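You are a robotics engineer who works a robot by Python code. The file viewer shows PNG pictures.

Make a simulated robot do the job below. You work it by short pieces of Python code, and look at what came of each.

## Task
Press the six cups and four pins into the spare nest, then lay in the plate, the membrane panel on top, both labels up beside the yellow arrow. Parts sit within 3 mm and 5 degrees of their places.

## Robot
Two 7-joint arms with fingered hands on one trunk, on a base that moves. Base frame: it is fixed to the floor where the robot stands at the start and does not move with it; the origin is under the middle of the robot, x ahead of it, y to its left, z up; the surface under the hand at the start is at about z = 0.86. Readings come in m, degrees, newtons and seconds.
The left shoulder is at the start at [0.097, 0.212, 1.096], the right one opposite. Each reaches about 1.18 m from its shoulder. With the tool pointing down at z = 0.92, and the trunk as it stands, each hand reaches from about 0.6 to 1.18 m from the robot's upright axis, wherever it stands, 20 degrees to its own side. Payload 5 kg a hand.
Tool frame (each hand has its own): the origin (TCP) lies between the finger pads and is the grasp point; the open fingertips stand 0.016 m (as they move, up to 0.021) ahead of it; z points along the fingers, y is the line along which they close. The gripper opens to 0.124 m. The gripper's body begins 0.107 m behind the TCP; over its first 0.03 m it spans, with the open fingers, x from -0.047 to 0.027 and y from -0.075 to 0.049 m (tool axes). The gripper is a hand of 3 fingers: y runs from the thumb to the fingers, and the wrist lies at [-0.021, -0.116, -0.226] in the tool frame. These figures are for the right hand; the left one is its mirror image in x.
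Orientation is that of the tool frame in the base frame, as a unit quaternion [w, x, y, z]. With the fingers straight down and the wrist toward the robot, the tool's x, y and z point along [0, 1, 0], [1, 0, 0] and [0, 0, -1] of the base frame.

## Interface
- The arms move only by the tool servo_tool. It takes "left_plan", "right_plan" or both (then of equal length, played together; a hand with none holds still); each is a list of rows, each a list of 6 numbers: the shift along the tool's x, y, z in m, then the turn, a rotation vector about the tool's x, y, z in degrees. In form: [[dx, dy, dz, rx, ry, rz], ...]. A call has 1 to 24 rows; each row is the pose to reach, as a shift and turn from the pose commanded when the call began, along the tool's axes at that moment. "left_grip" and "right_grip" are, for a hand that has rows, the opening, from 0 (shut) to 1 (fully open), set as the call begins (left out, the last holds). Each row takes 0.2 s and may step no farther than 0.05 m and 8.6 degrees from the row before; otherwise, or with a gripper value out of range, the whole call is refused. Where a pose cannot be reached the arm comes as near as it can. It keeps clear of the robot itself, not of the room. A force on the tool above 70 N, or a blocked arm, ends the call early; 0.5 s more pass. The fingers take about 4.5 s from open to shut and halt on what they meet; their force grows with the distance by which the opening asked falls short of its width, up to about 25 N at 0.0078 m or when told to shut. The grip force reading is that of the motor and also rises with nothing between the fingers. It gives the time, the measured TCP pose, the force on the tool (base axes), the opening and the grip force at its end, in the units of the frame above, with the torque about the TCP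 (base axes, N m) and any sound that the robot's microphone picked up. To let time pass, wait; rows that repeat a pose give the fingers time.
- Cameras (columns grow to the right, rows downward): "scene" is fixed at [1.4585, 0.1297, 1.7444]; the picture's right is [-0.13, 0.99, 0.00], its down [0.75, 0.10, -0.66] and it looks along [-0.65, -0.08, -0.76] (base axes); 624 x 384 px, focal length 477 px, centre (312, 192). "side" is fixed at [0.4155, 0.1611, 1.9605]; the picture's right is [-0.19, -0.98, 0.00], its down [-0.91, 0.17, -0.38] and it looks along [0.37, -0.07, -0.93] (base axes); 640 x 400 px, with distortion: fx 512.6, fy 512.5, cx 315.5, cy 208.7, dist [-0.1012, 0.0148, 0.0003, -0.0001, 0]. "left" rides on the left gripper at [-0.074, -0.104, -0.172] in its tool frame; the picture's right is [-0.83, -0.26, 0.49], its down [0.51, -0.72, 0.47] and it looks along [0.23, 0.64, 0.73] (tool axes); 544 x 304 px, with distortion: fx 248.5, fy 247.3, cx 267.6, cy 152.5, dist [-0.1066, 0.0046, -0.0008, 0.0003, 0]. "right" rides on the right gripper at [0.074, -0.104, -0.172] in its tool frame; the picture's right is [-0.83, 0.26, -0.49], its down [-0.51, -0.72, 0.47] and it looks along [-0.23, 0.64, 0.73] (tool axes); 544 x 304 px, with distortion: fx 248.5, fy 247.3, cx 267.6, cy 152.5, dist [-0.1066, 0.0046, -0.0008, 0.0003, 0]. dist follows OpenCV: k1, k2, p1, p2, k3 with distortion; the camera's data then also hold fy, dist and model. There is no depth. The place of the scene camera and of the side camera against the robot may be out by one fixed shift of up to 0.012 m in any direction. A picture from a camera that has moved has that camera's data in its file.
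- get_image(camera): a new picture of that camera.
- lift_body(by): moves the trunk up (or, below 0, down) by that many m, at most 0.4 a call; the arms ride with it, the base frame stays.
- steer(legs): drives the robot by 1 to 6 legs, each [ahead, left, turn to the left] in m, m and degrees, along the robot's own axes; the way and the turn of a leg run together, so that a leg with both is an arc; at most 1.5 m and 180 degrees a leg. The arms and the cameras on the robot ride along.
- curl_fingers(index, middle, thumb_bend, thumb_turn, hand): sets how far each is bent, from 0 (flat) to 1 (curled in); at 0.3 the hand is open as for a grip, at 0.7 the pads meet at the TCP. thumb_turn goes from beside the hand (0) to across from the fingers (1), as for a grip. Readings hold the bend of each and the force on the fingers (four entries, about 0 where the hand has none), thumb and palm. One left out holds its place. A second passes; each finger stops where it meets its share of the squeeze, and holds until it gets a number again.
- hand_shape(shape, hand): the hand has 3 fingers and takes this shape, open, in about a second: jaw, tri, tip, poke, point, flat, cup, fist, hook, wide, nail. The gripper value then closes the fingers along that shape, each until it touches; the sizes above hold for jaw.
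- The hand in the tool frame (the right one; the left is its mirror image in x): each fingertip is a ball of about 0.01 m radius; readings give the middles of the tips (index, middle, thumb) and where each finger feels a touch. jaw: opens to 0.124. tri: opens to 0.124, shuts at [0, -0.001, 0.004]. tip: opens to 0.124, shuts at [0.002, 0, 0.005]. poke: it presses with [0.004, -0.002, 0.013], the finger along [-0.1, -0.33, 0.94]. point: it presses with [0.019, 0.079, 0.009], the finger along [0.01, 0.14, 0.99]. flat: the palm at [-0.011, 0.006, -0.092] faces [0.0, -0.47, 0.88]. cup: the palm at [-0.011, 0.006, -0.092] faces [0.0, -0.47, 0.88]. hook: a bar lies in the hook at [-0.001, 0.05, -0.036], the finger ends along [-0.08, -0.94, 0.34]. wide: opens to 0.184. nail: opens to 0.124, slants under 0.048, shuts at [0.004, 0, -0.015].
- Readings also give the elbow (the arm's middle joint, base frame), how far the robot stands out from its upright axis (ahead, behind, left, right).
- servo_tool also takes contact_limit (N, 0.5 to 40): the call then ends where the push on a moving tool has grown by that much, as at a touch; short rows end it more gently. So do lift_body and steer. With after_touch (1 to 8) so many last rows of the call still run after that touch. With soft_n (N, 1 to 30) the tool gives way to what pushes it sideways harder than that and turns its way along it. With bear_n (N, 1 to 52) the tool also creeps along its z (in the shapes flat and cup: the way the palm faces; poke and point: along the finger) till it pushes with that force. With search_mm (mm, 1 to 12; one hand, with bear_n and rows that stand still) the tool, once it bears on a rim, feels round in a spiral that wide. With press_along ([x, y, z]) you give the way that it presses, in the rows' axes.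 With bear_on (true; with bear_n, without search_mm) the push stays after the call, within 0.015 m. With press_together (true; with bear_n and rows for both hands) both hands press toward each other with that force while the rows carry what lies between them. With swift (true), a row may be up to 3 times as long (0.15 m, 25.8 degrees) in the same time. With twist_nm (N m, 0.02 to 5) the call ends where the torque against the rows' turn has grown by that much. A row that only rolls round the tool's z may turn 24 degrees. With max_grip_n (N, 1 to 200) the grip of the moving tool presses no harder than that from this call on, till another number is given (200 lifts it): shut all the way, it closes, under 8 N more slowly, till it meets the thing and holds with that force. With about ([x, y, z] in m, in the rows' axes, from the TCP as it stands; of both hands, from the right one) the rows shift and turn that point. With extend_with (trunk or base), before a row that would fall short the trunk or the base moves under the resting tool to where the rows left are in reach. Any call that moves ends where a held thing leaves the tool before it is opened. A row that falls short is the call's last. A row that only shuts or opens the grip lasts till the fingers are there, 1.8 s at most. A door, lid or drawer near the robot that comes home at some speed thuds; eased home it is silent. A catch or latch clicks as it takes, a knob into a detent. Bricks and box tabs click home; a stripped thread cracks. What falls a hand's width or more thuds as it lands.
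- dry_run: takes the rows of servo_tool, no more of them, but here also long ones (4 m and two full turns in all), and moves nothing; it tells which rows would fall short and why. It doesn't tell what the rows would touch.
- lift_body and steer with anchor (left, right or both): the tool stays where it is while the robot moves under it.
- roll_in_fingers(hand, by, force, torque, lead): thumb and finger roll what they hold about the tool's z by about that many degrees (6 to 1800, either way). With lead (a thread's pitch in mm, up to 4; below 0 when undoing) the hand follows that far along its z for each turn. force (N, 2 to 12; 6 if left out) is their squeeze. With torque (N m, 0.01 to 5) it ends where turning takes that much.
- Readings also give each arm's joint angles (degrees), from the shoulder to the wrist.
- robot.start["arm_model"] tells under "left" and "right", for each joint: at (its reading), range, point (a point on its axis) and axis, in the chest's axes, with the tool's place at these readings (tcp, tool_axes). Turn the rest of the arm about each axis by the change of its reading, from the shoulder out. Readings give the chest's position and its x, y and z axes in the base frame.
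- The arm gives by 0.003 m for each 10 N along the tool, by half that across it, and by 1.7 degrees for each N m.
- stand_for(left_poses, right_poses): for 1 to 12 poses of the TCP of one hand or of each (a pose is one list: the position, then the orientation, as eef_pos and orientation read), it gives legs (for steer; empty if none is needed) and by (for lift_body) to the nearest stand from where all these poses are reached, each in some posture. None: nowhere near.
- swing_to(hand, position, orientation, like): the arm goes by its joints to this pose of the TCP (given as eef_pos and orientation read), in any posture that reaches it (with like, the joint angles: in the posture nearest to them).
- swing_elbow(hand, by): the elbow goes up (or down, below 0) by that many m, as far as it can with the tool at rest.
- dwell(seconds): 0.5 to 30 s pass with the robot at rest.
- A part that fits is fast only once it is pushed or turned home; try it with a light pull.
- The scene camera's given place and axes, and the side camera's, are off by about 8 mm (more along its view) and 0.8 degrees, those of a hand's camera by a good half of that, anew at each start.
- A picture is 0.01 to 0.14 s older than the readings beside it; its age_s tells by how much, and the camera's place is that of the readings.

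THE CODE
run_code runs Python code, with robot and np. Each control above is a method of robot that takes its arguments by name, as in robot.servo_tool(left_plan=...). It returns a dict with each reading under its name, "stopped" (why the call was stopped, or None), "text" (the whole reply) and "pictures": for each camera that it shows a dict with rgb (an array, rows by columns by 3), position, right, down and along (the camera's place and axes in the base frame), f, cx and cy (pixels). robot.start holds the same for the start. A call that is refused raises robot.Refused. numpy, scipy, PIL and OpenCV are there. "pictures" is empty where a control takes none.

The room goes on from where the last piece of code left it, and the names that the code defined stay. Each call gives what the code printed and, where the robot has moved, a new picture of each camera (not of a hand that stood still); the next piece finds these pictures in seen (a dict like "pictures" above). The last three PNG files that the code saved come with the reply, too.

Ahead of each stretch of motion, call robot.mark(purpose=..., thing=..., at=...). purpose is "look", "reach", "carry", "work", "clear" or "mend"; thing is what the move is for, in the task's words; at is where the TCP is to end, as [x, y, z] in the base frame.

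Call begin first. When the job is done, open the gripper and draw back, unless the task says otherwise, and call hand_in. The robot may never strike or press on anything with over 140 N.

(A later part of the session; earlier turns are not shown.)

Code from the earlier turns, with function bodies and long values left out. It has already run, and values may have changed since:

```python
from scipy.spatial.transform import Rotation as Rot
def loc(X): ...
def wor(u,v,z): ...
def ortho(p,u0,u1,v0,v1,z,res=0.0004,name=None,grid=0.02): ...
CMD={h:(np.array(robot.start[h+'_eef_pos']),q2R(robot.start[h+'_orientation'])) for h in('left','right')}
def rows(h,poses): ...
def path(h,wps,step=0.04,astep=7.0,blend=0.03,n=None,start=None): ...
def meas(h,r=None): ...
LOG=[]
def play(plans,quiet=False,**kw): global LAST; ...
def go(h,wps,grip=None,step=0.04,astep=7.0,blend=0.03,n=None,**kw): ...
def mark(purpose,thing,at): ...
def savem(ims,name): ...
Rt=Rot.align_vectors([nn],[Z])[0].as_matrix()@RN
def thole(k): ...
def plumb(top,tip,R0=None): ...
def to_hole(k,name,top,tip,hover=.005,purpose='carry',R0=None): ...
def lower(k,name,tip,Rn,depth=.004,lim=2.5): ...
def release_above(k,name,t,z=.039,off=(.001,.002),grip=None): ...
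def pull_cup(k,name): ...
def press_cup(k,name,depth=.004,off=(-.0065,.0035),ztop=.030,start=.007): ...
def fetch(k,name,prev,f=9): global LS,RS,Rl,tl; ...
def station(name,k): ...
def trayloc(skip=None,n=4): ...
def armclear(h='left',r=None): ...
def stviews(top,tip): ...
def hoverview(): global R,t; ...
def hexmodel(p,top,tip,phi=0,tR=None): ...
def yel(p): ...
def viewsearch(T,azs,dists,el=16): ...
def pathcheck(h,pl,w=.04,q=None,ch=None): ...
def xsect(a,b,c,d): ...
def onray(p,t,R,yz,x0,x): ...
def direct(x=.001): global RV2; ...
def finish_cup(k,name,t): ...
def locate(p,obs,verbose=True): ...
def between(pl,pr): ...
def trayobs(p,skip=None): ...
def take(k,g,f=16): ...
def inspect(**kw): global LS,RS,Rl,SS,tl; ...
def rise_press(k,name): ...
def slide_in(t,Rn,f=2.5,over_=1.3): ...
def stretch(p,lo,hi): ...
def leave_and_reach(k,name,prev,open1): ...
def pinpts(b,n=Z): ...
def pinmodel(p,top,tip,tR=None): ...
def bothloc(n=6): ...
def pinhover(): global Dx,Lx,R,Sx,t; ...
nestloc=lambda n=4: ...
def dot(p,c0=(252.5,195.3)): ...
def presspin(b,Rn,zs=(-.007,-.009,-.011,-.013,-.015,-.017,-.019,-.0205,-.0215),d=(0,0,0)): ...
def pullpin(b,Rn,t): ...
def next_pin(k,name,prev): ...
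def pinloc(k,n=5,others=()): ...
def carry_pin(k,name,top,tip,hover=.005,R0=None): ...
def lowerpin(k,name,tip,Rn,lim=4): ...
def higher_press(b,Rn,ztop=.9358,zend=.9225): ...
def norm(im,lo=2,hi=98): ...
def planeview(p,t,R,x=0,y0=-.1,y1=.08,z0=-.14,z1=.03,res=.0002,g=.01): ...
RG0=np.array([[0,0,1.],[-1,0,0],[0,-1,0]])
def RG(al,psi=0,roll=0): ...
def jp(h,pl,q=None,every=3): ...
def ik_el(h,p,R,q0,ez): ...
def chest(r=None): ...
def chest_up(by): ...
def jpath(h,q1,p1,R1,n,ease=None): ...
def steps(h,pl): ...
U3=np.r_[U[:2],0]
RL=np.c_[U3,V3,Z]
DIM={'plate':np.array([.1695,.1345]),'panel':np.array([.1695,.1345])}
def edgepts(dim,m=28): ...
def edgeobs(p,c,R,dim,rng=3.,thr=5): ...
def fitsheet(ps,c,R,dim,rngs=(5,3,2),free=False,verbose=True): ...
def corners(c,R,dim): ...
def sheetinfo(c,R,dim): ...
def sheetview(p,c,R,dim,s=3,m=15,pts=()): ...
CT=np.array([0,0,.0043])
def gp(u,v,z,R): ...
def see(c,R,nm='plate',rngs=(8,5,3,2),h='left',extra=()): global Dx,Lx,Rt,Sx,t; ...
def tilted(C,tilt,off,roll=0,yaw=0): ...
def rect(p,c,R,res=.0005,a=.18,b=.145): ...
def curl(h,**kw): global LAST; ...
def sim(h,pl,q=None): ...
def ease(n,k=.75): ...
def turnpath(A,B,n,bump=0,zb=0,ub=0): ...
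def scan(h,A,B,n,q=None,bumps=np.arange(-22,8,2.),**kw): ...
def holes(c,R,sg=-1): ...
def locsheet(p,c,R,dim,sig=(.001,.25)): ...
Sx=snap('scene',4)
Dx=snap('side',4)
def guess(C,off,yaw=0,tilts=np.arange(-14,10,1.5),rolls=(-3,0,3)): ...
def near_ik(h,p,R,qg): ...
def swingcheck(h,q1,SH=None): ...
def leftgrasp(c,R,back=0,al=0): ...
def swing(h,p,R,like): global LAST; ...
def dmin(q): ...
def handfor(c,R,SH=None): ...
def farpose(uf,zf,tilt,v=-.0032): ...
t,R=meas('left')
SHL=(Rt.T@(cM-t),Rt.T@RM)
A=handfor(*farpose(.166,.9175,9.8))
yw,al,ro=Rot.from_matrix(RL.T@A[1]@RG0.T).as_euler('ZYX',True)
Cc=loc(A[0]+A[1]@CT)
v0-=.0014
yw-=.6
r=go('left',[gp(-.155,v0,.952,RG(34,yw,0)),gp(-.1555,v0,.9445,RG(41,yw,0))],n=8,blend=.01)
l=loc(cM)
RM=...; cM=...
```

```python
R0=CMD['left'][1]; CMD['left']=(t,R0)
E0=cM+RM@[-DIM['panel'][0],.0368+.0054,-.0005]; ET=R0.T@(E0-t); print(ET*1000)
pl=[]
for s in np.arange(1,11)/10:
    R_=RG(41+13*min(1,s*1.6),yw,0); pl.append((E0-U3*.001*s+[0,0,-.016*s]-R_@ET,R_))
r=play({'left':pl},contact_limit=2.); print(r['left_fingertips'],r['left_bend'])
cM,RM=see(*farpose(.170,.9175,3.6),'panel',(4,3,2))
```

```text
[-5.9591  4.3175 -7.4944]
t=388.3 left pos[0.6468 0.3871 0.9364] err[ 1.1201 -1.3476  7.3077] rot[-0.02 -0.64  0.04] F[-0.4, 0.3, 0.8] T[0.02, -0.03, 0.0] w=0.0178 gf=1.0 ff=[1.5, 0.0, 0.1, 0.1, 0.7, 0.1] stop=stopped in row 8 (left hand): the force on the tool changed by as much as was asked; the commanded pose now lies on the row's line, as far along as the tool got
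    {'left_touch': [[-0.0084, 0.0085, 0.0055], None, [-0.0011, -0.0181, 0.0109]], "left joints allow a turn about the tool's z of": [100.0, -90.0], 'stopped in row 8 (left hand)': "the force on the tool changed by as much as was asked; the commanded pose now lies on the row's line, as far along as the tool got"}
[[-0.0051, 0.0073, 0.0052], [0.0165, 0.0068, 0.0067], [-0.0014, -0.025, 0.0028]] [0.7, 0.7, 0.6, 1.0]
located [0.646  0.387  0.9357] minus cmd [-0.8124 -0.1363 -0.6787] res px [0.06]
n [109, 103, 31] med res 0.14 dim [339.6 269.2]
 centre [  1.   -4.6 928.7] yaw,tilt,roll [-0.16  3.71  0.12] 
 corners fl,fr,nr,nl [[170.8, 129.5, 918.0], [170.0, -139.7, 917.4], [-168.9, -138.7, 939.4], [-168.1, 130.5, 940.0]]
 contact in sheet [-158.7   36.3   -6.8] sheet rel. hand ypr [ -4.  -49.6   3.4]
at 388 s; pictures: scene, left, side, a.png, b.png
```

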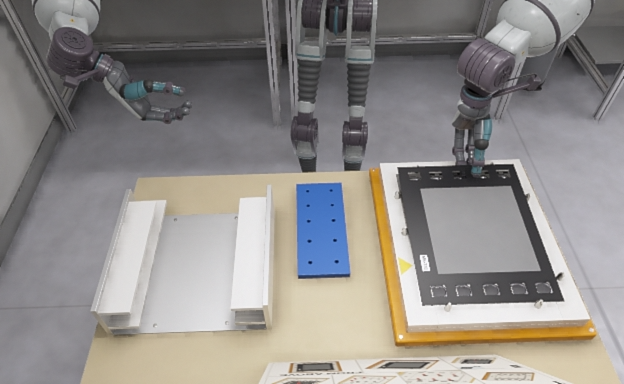

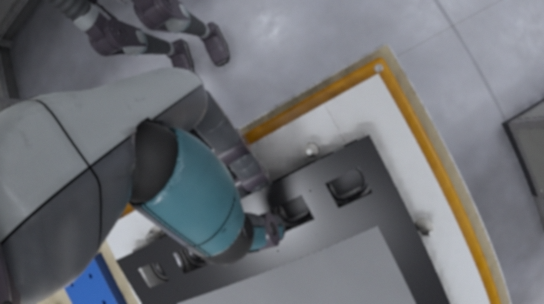

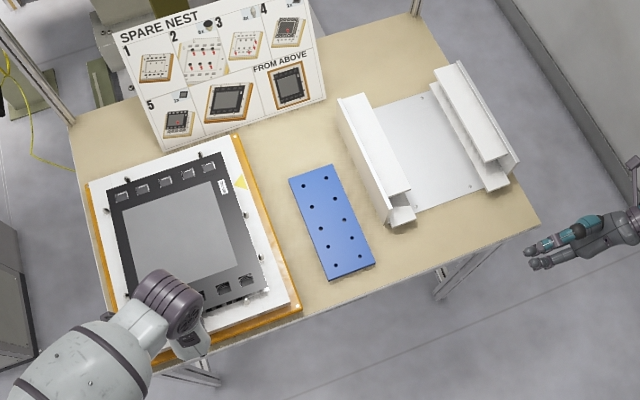

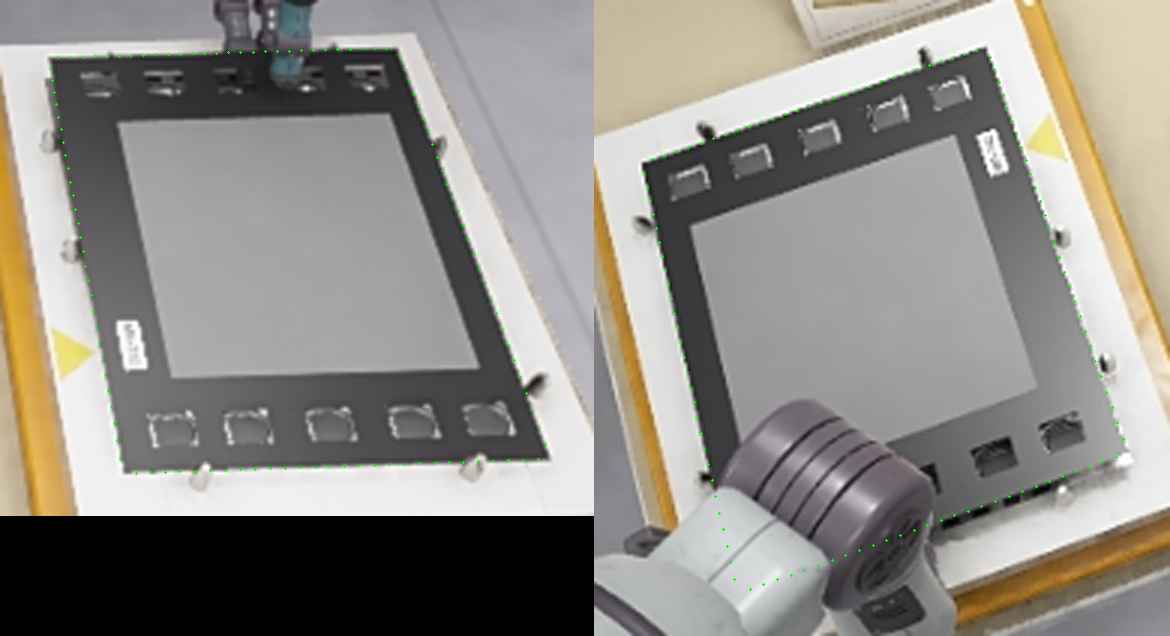

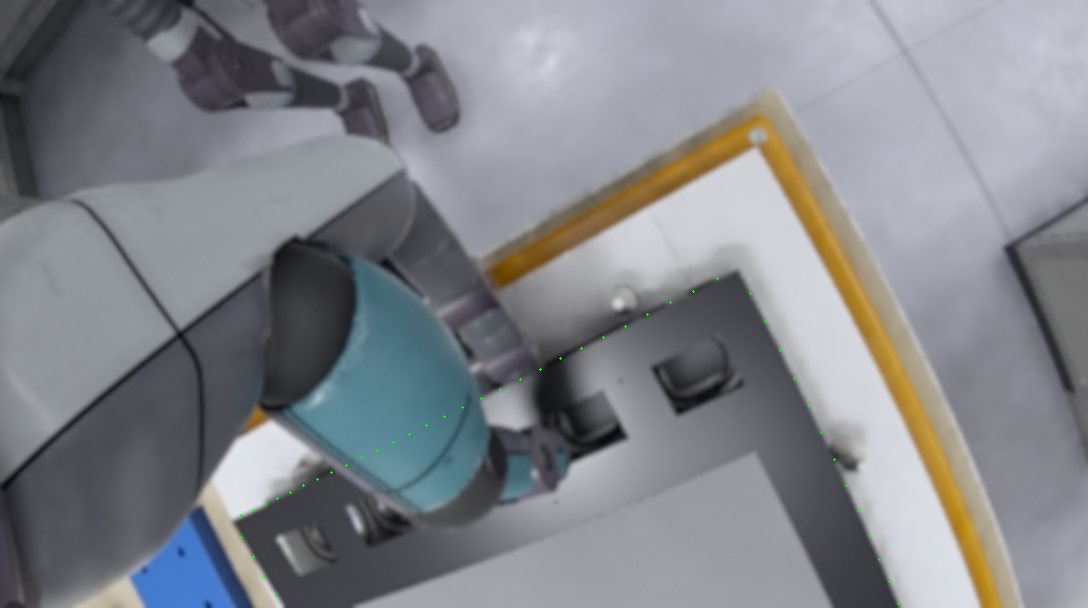

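```python
R0=RG(53.4,yw,0); CMD['left']=(t,R0); E0=t+R0@ET
mark('clear','membrane panel',t-U3*.035)
curl('left',thumb_bend=.5)
pl=[]
for d,a,z in ((.0007,54,.0007),(.0025,54,.0007),(.005,54,.0007),(.0075,54,.0007),(.0095,54,.0005)):
    R_=RG(a,yw,0); pl.append((E0-U3*d+[0,0,z]-R_@ET,R_))
r=play({'left':pl},contact_limit=5.); print(r['left_fingertips'],r['left_bend'])
cM,RM=see(cM-U3*.003,RM,'panel',(5,3,2))
```

```text
t=389.5 left pos[0.6469 0.3885 0.9372] err[0.9124 1.5363 1.4787] rot[-0.2   0.46  0.04] F[-0.1, 0.0, 0.3] T[-0.01, 0.01, 0.03] w=0.0335 gf=0.1 ff=[0.7, 0.1, 0.0, 0.0, 0.0, 0.0] stop=None
    {'left_mean force': [-0.42, 0.06, 0.79], 'left_touch': [[-0.0081, 0.0093, 0.0093], None, None], 'right_mean force': [-0.03, 0.12, -0.1]}
[[-0.0051, 0.0073, 0.0052], [0.0165, 0.0068, 0.0067], [0.0006, -0.0395, 0.0028]] [0.7, 0.7, 0.57, 1.0]
t=390.9 left pos[0.6366 0.3859 0.9386] err[0.0077 0.571  2.4616] rot[-0.22  0.27  0.1 ] F[-0.1, 0.3, 0.2] T[-0.03, 0.01, 0.02] w=0.0332 gf=0.3 ff=[0.0, 0.2, 0.0, 0.1, 0.0, 0.0] stop=None
    {"left joints allow a turn about the tool's z of": [100.0, -90.0]}
[[-0.0051, 0.0073, 0.0052], [0.0165, 0.0068, 0.0067], [0.0006, -0.0395, 0.0028]] [0.7, 0.7, 0.57, 1.0]
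located [0.6364 0.3866 0.9365] minus cmd [-0.2109  1.2384  0.3895] res px [0.08]
n [110, 104, 33] med res 0.13 dim [339.6 269.2]
 centre [ -1.1  -3.8 927.4] yaw,tilt,roll [-0.28  3.21 -0.08] 
 corners fl,fr,nr,nl [[169.0, 130.0, 917.7], [167.8, -139.2, 918.1], [-171.3, -137.6, 937.1], [-170.0, 131.6, 936.7]]
 contact in sheet [-166.4   36.4   -3.6] sheet rel. hand ypr [ -4.4 -50.9   3.4]
at 391 s; pictures: scene, left, side, a.png, b.png
```

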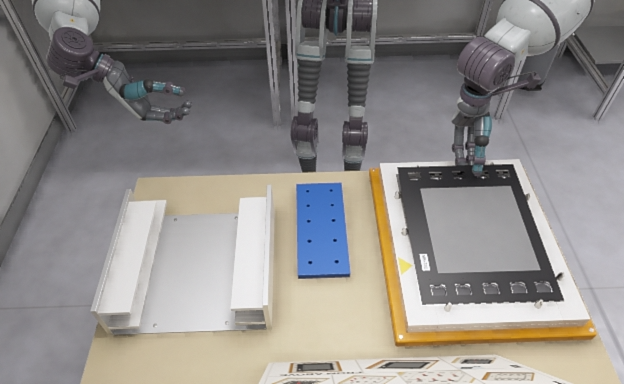

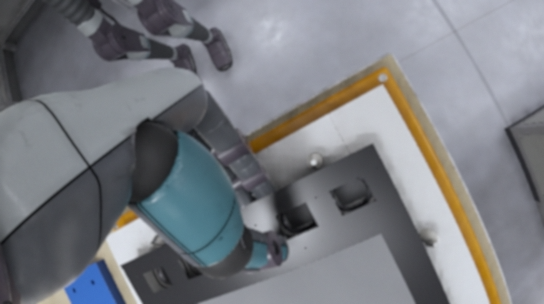

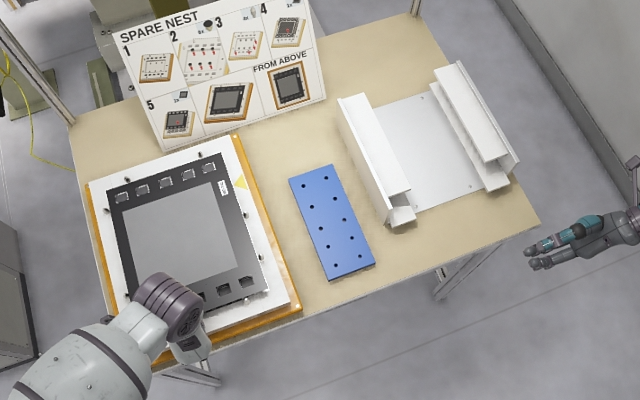

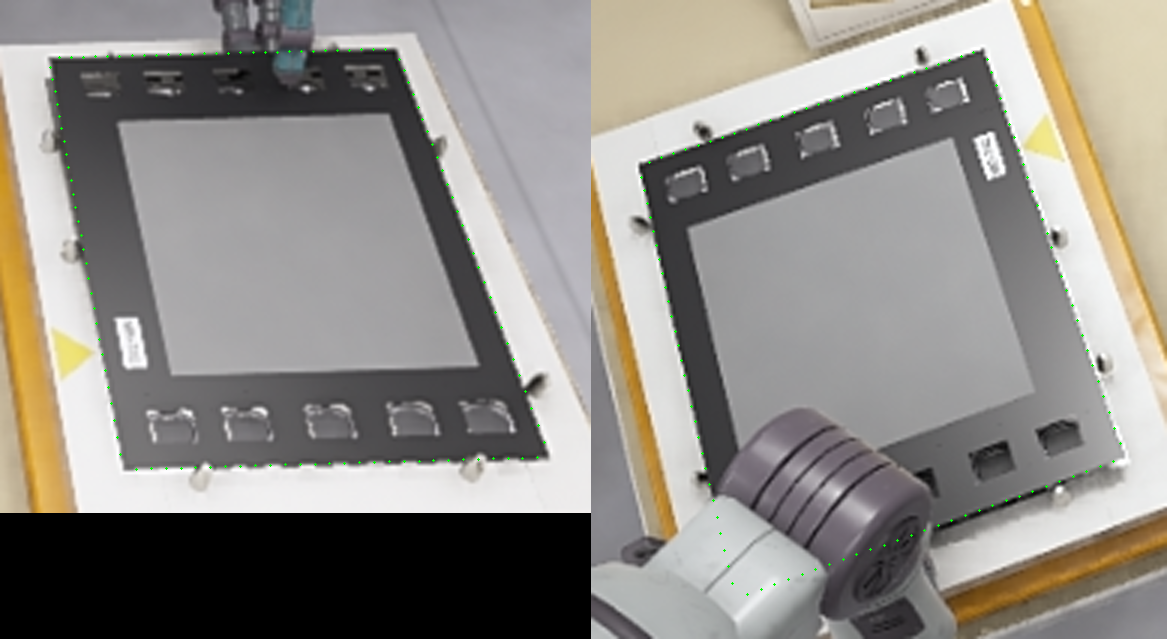

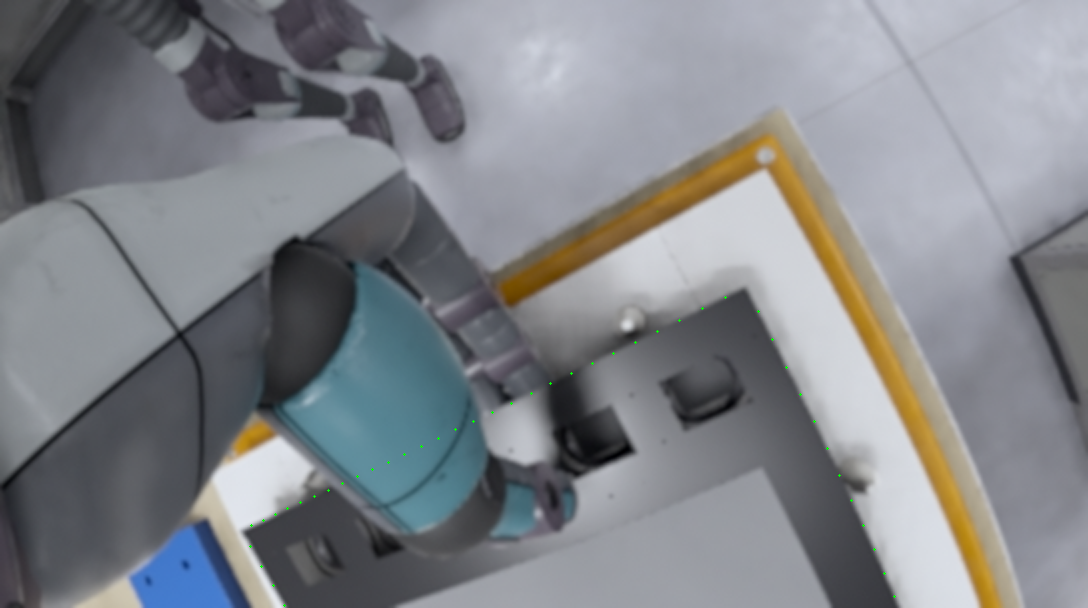

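```python
p0,R0=CMD['left']; BT=np.array([0,.007,.006]); B0=p0+R0@BT; pl=[]
for d,a,z in ((.001,57,0),(.0025,60,0),(.0045,60,0),(.007,60,0),(.010,60,0),(.014,60,.001),(.020,60,.004)):
    R_=RG(a,yw,0); pl.append((B0-U3*d+[0,0,z]-R_@BT,R_))
r=play({'left':pl},contact_limit=5.)
cM,RM=see(wor(-.001,-.0036,.9178),RL,'panel',(4,3,2))
```

```text
t=392.9 left pos[0.6179 0.3835 0.9404] err[0.1077 1.3989 0.5341] rot[-0.09  0.73 -0.04] F[-0.2, -0.6, -0.6] T[0.01, 0.0, -0.01] w=0.034 gf=0.1 ff=[0.0, 0.0, 0.1, 0.0, 0.1, 0.1] stop=None
    {"left joints allow a turn about the tool's z of": [100.0, -100.0]}
n [112, 102, 37] med res 0.13 dim [339.6 269.2]
 centre [  0.8  -3.8 917.3] yaw,tilt,roll [-0.3  -0.2  -0.12] 
 corners fl,fr,nr,nl [[171.3, 129.9, 917.6], [169.9, -139.3, 918.2], [-169.7, -137.5, 917.0], [-168.3, 131.7, 916.4]]
 contact in sheet [-187.3   35.6   20. ] sheet rel. hand ypr [ -5.6 -60.5   4.7]
at 393 s; pictures: scene, left, side, a.png, b.png
```

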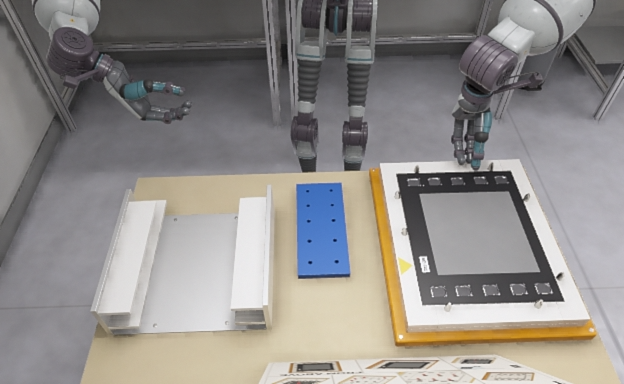

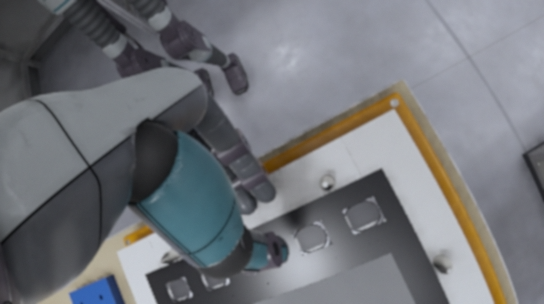

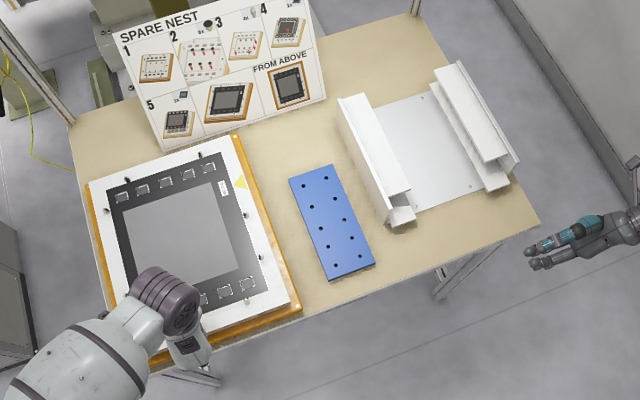

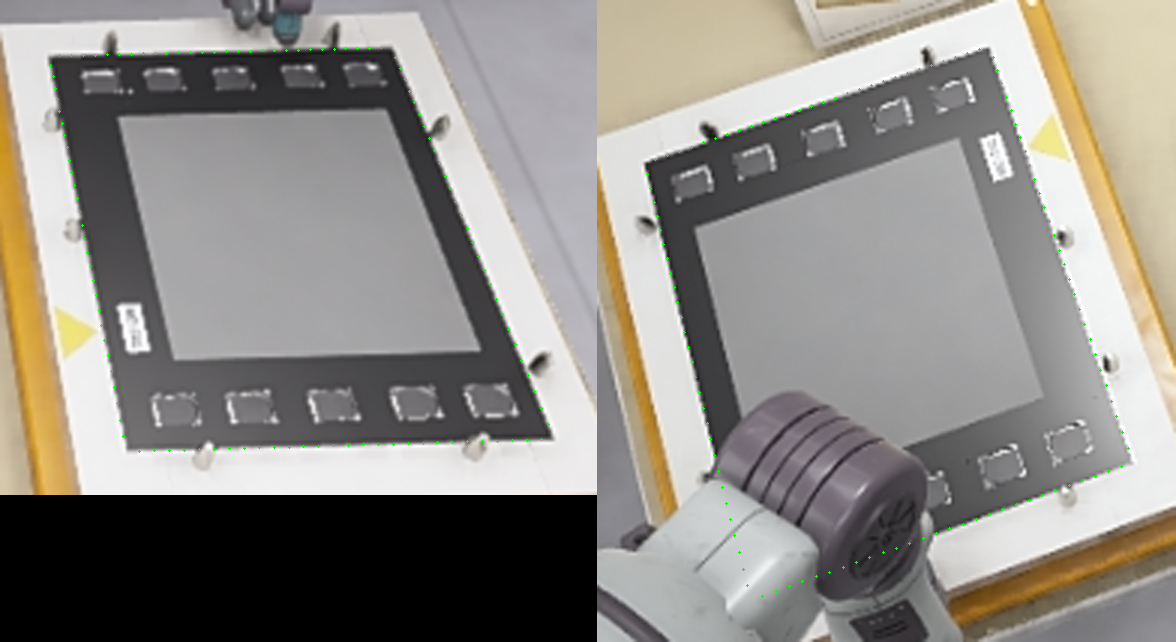

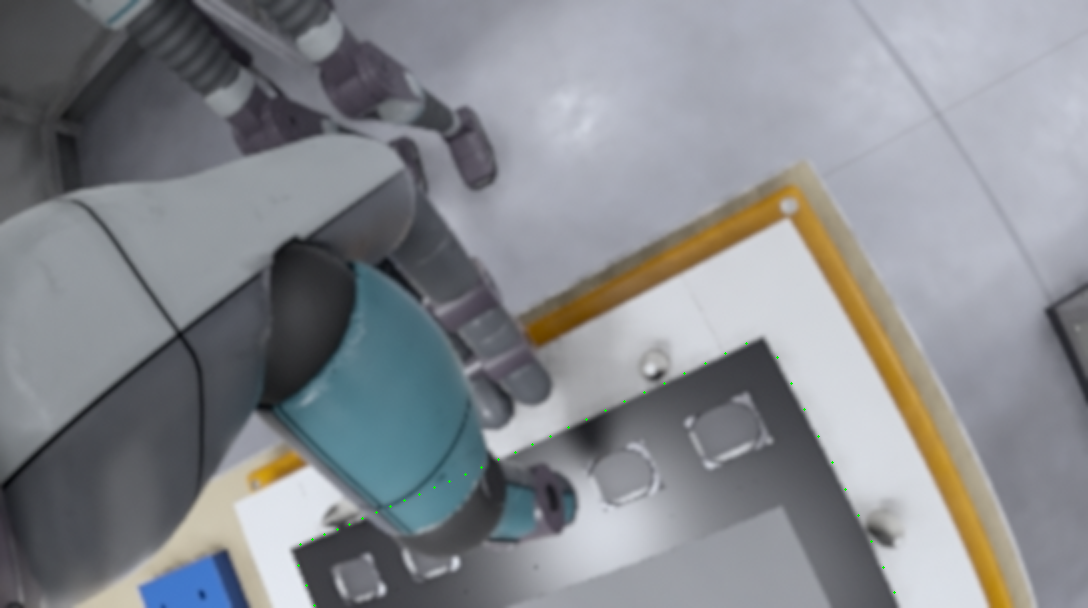

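```python
pl=path('left',[gp(-.205,.032,.985,RG(56,yw,0)),gp(-.31,.04,1.03,RG(42,yw,0))],step=.025,blend=.04)
dr=robot.dry_run(left_plan=rows('left',pl)); assert dr['text'].startswith('every'),dr['text']
mark('clear','membrane panel',pl[-1][0])
play({'left':pl[:3]})
p0,R0=CMD['right']; pr=path('right',[(p0-U3*.04,R0)],n=len(pl)-3)
play({'left':pl[3:],'right':pr},left_grip=.6,right_grip=.6)
cM,RM=see(cM,RM,'panel',(3,2))
savem([ortho(p,-.22,.22,-.19,.18,.9173,res=.0005,grid=0) for p in (Sx,Dx)],'c.png')
print([(l['time_s'],l.get('heard')) for l in LOG if l.get('heard')])
S0_=robot.start['pictures']['side']['rgb']; savem([S0_,Dx['rgb']],'b.png')
```

```text
t=393.9 left pos[0.5978 0.3798 0.9851] err[-0.8142  0.8913  3.0467] rot[-0.39  0.41 -0.02] F[0.0, 0.3, 0.6] T[-0.02, -0.02, -0.03] w=0.0342 gf=0.1 ff=[0.0, 0.0, 0.0, 0.1, 0.0, 0.1] stop=None
    {"left joints allow a turn about the tool's z of": [100.0, -100.0]}
t=395.5 left pos[0.4951 0.3693 1.0354] err[1.0684 0.8321 2.5227] rot[-0.39  0.59 -0.19] F[0.5, -0.4, -0.5] T[0.01, 0.0, 0.02] w=0.0721 gf=0.0 ff=[0.1, 0.0, 0.0, 0.0, 0.0, 0.1] stop=None
t=395.5 right pos[ 0.5717 -0.3024  1.0377] err[ 0.373  -0.5818  0.0402] rot[ 0.19 -0.07 -0.22] F[0.3, -0.4, -0.2] T[0.0, 0.0, 0.05] w=0.0753 gf=0.1 ff=[0.0, 0.0, 0.1, 0.0, 0.0, 0.0] stop=None
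    {"left joints allow a turn about the tool's z of": [70.0, -120.0], "right joints allow a turn about the tool's z of": [90.0, -60.0]}
n [112, 111, 36] med res 0.13 dim [339.6 269.2]
 centre [  0.6  -3.8 917.4] yaw,tilt,roll [-0.29 -0.17 -0.11] 
 corners fl,fr,nr,nl [[171.1, 129.9, 917.7], [169.7, -139.3, 918.2], [-169.9, -137.6, 917.1], [-168.5, 131.6, 916.6]]
 contact in sheet [-309.7   42.   115.2] sheet rel. hand ypr [ -3.5 -42.5   2.5]
[(23.7, 'snap'), (66.1, 'snap'), (111.4, 'snap'), (142.1, 'snap'), (169.8, 'snap'), (202.4, 'snap'), (234.0, 'snap'), (249.0, 'snap'), (283.2, 'snap'), (308.2, 'snap')]
at 395 s; pictures: scene, right, left, side, a.png, c.png, b.png
```

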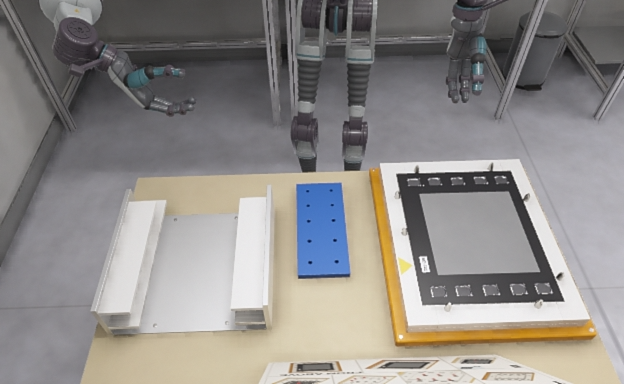

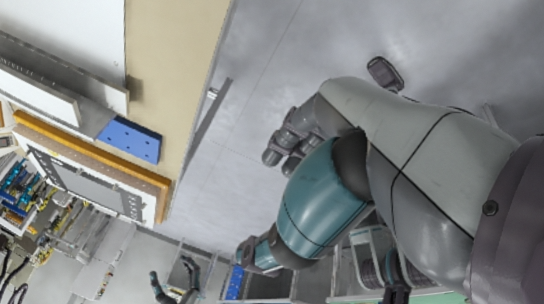

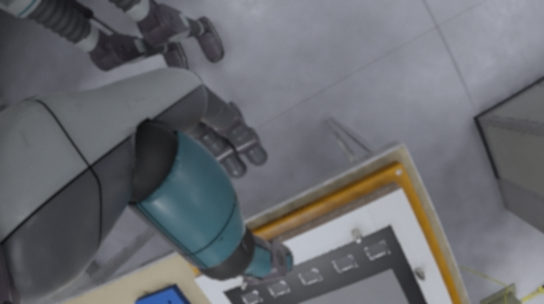

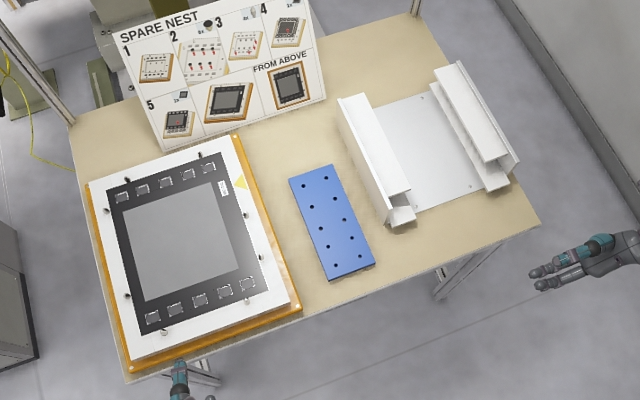

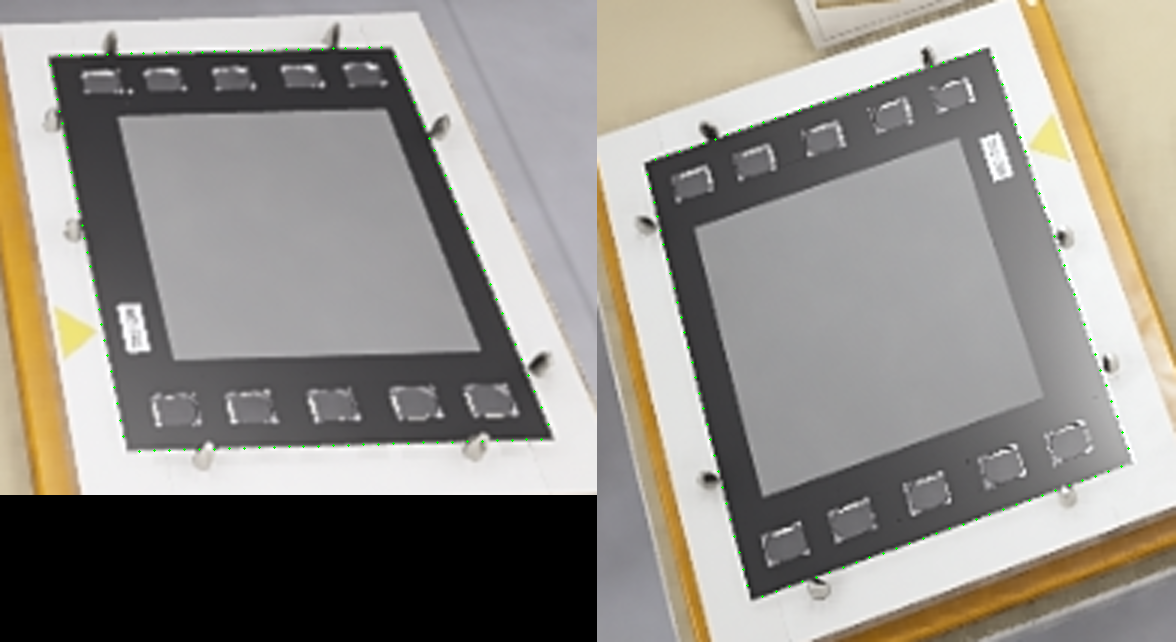

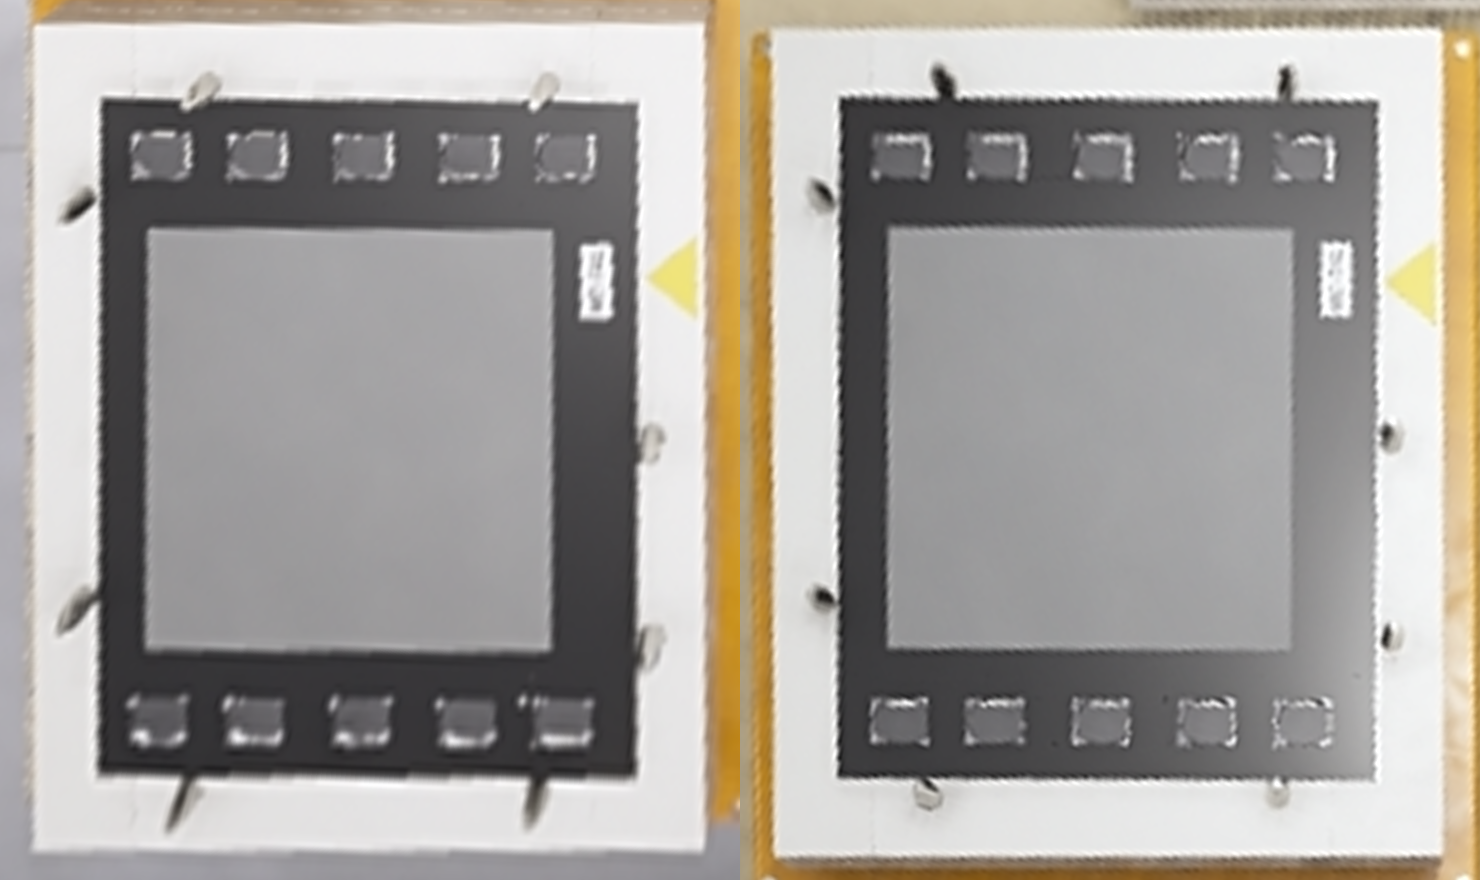

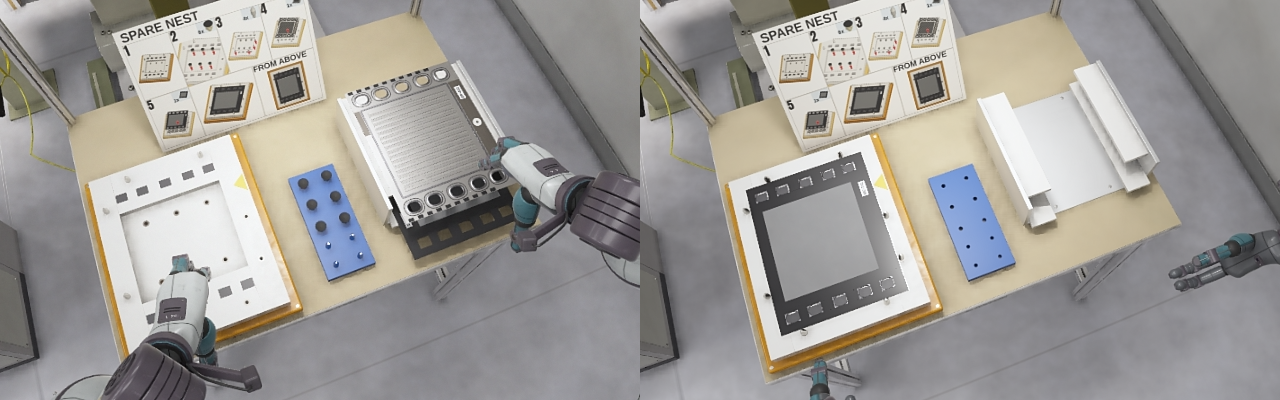

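Request:
hand_in()

```text
Handed in.
```

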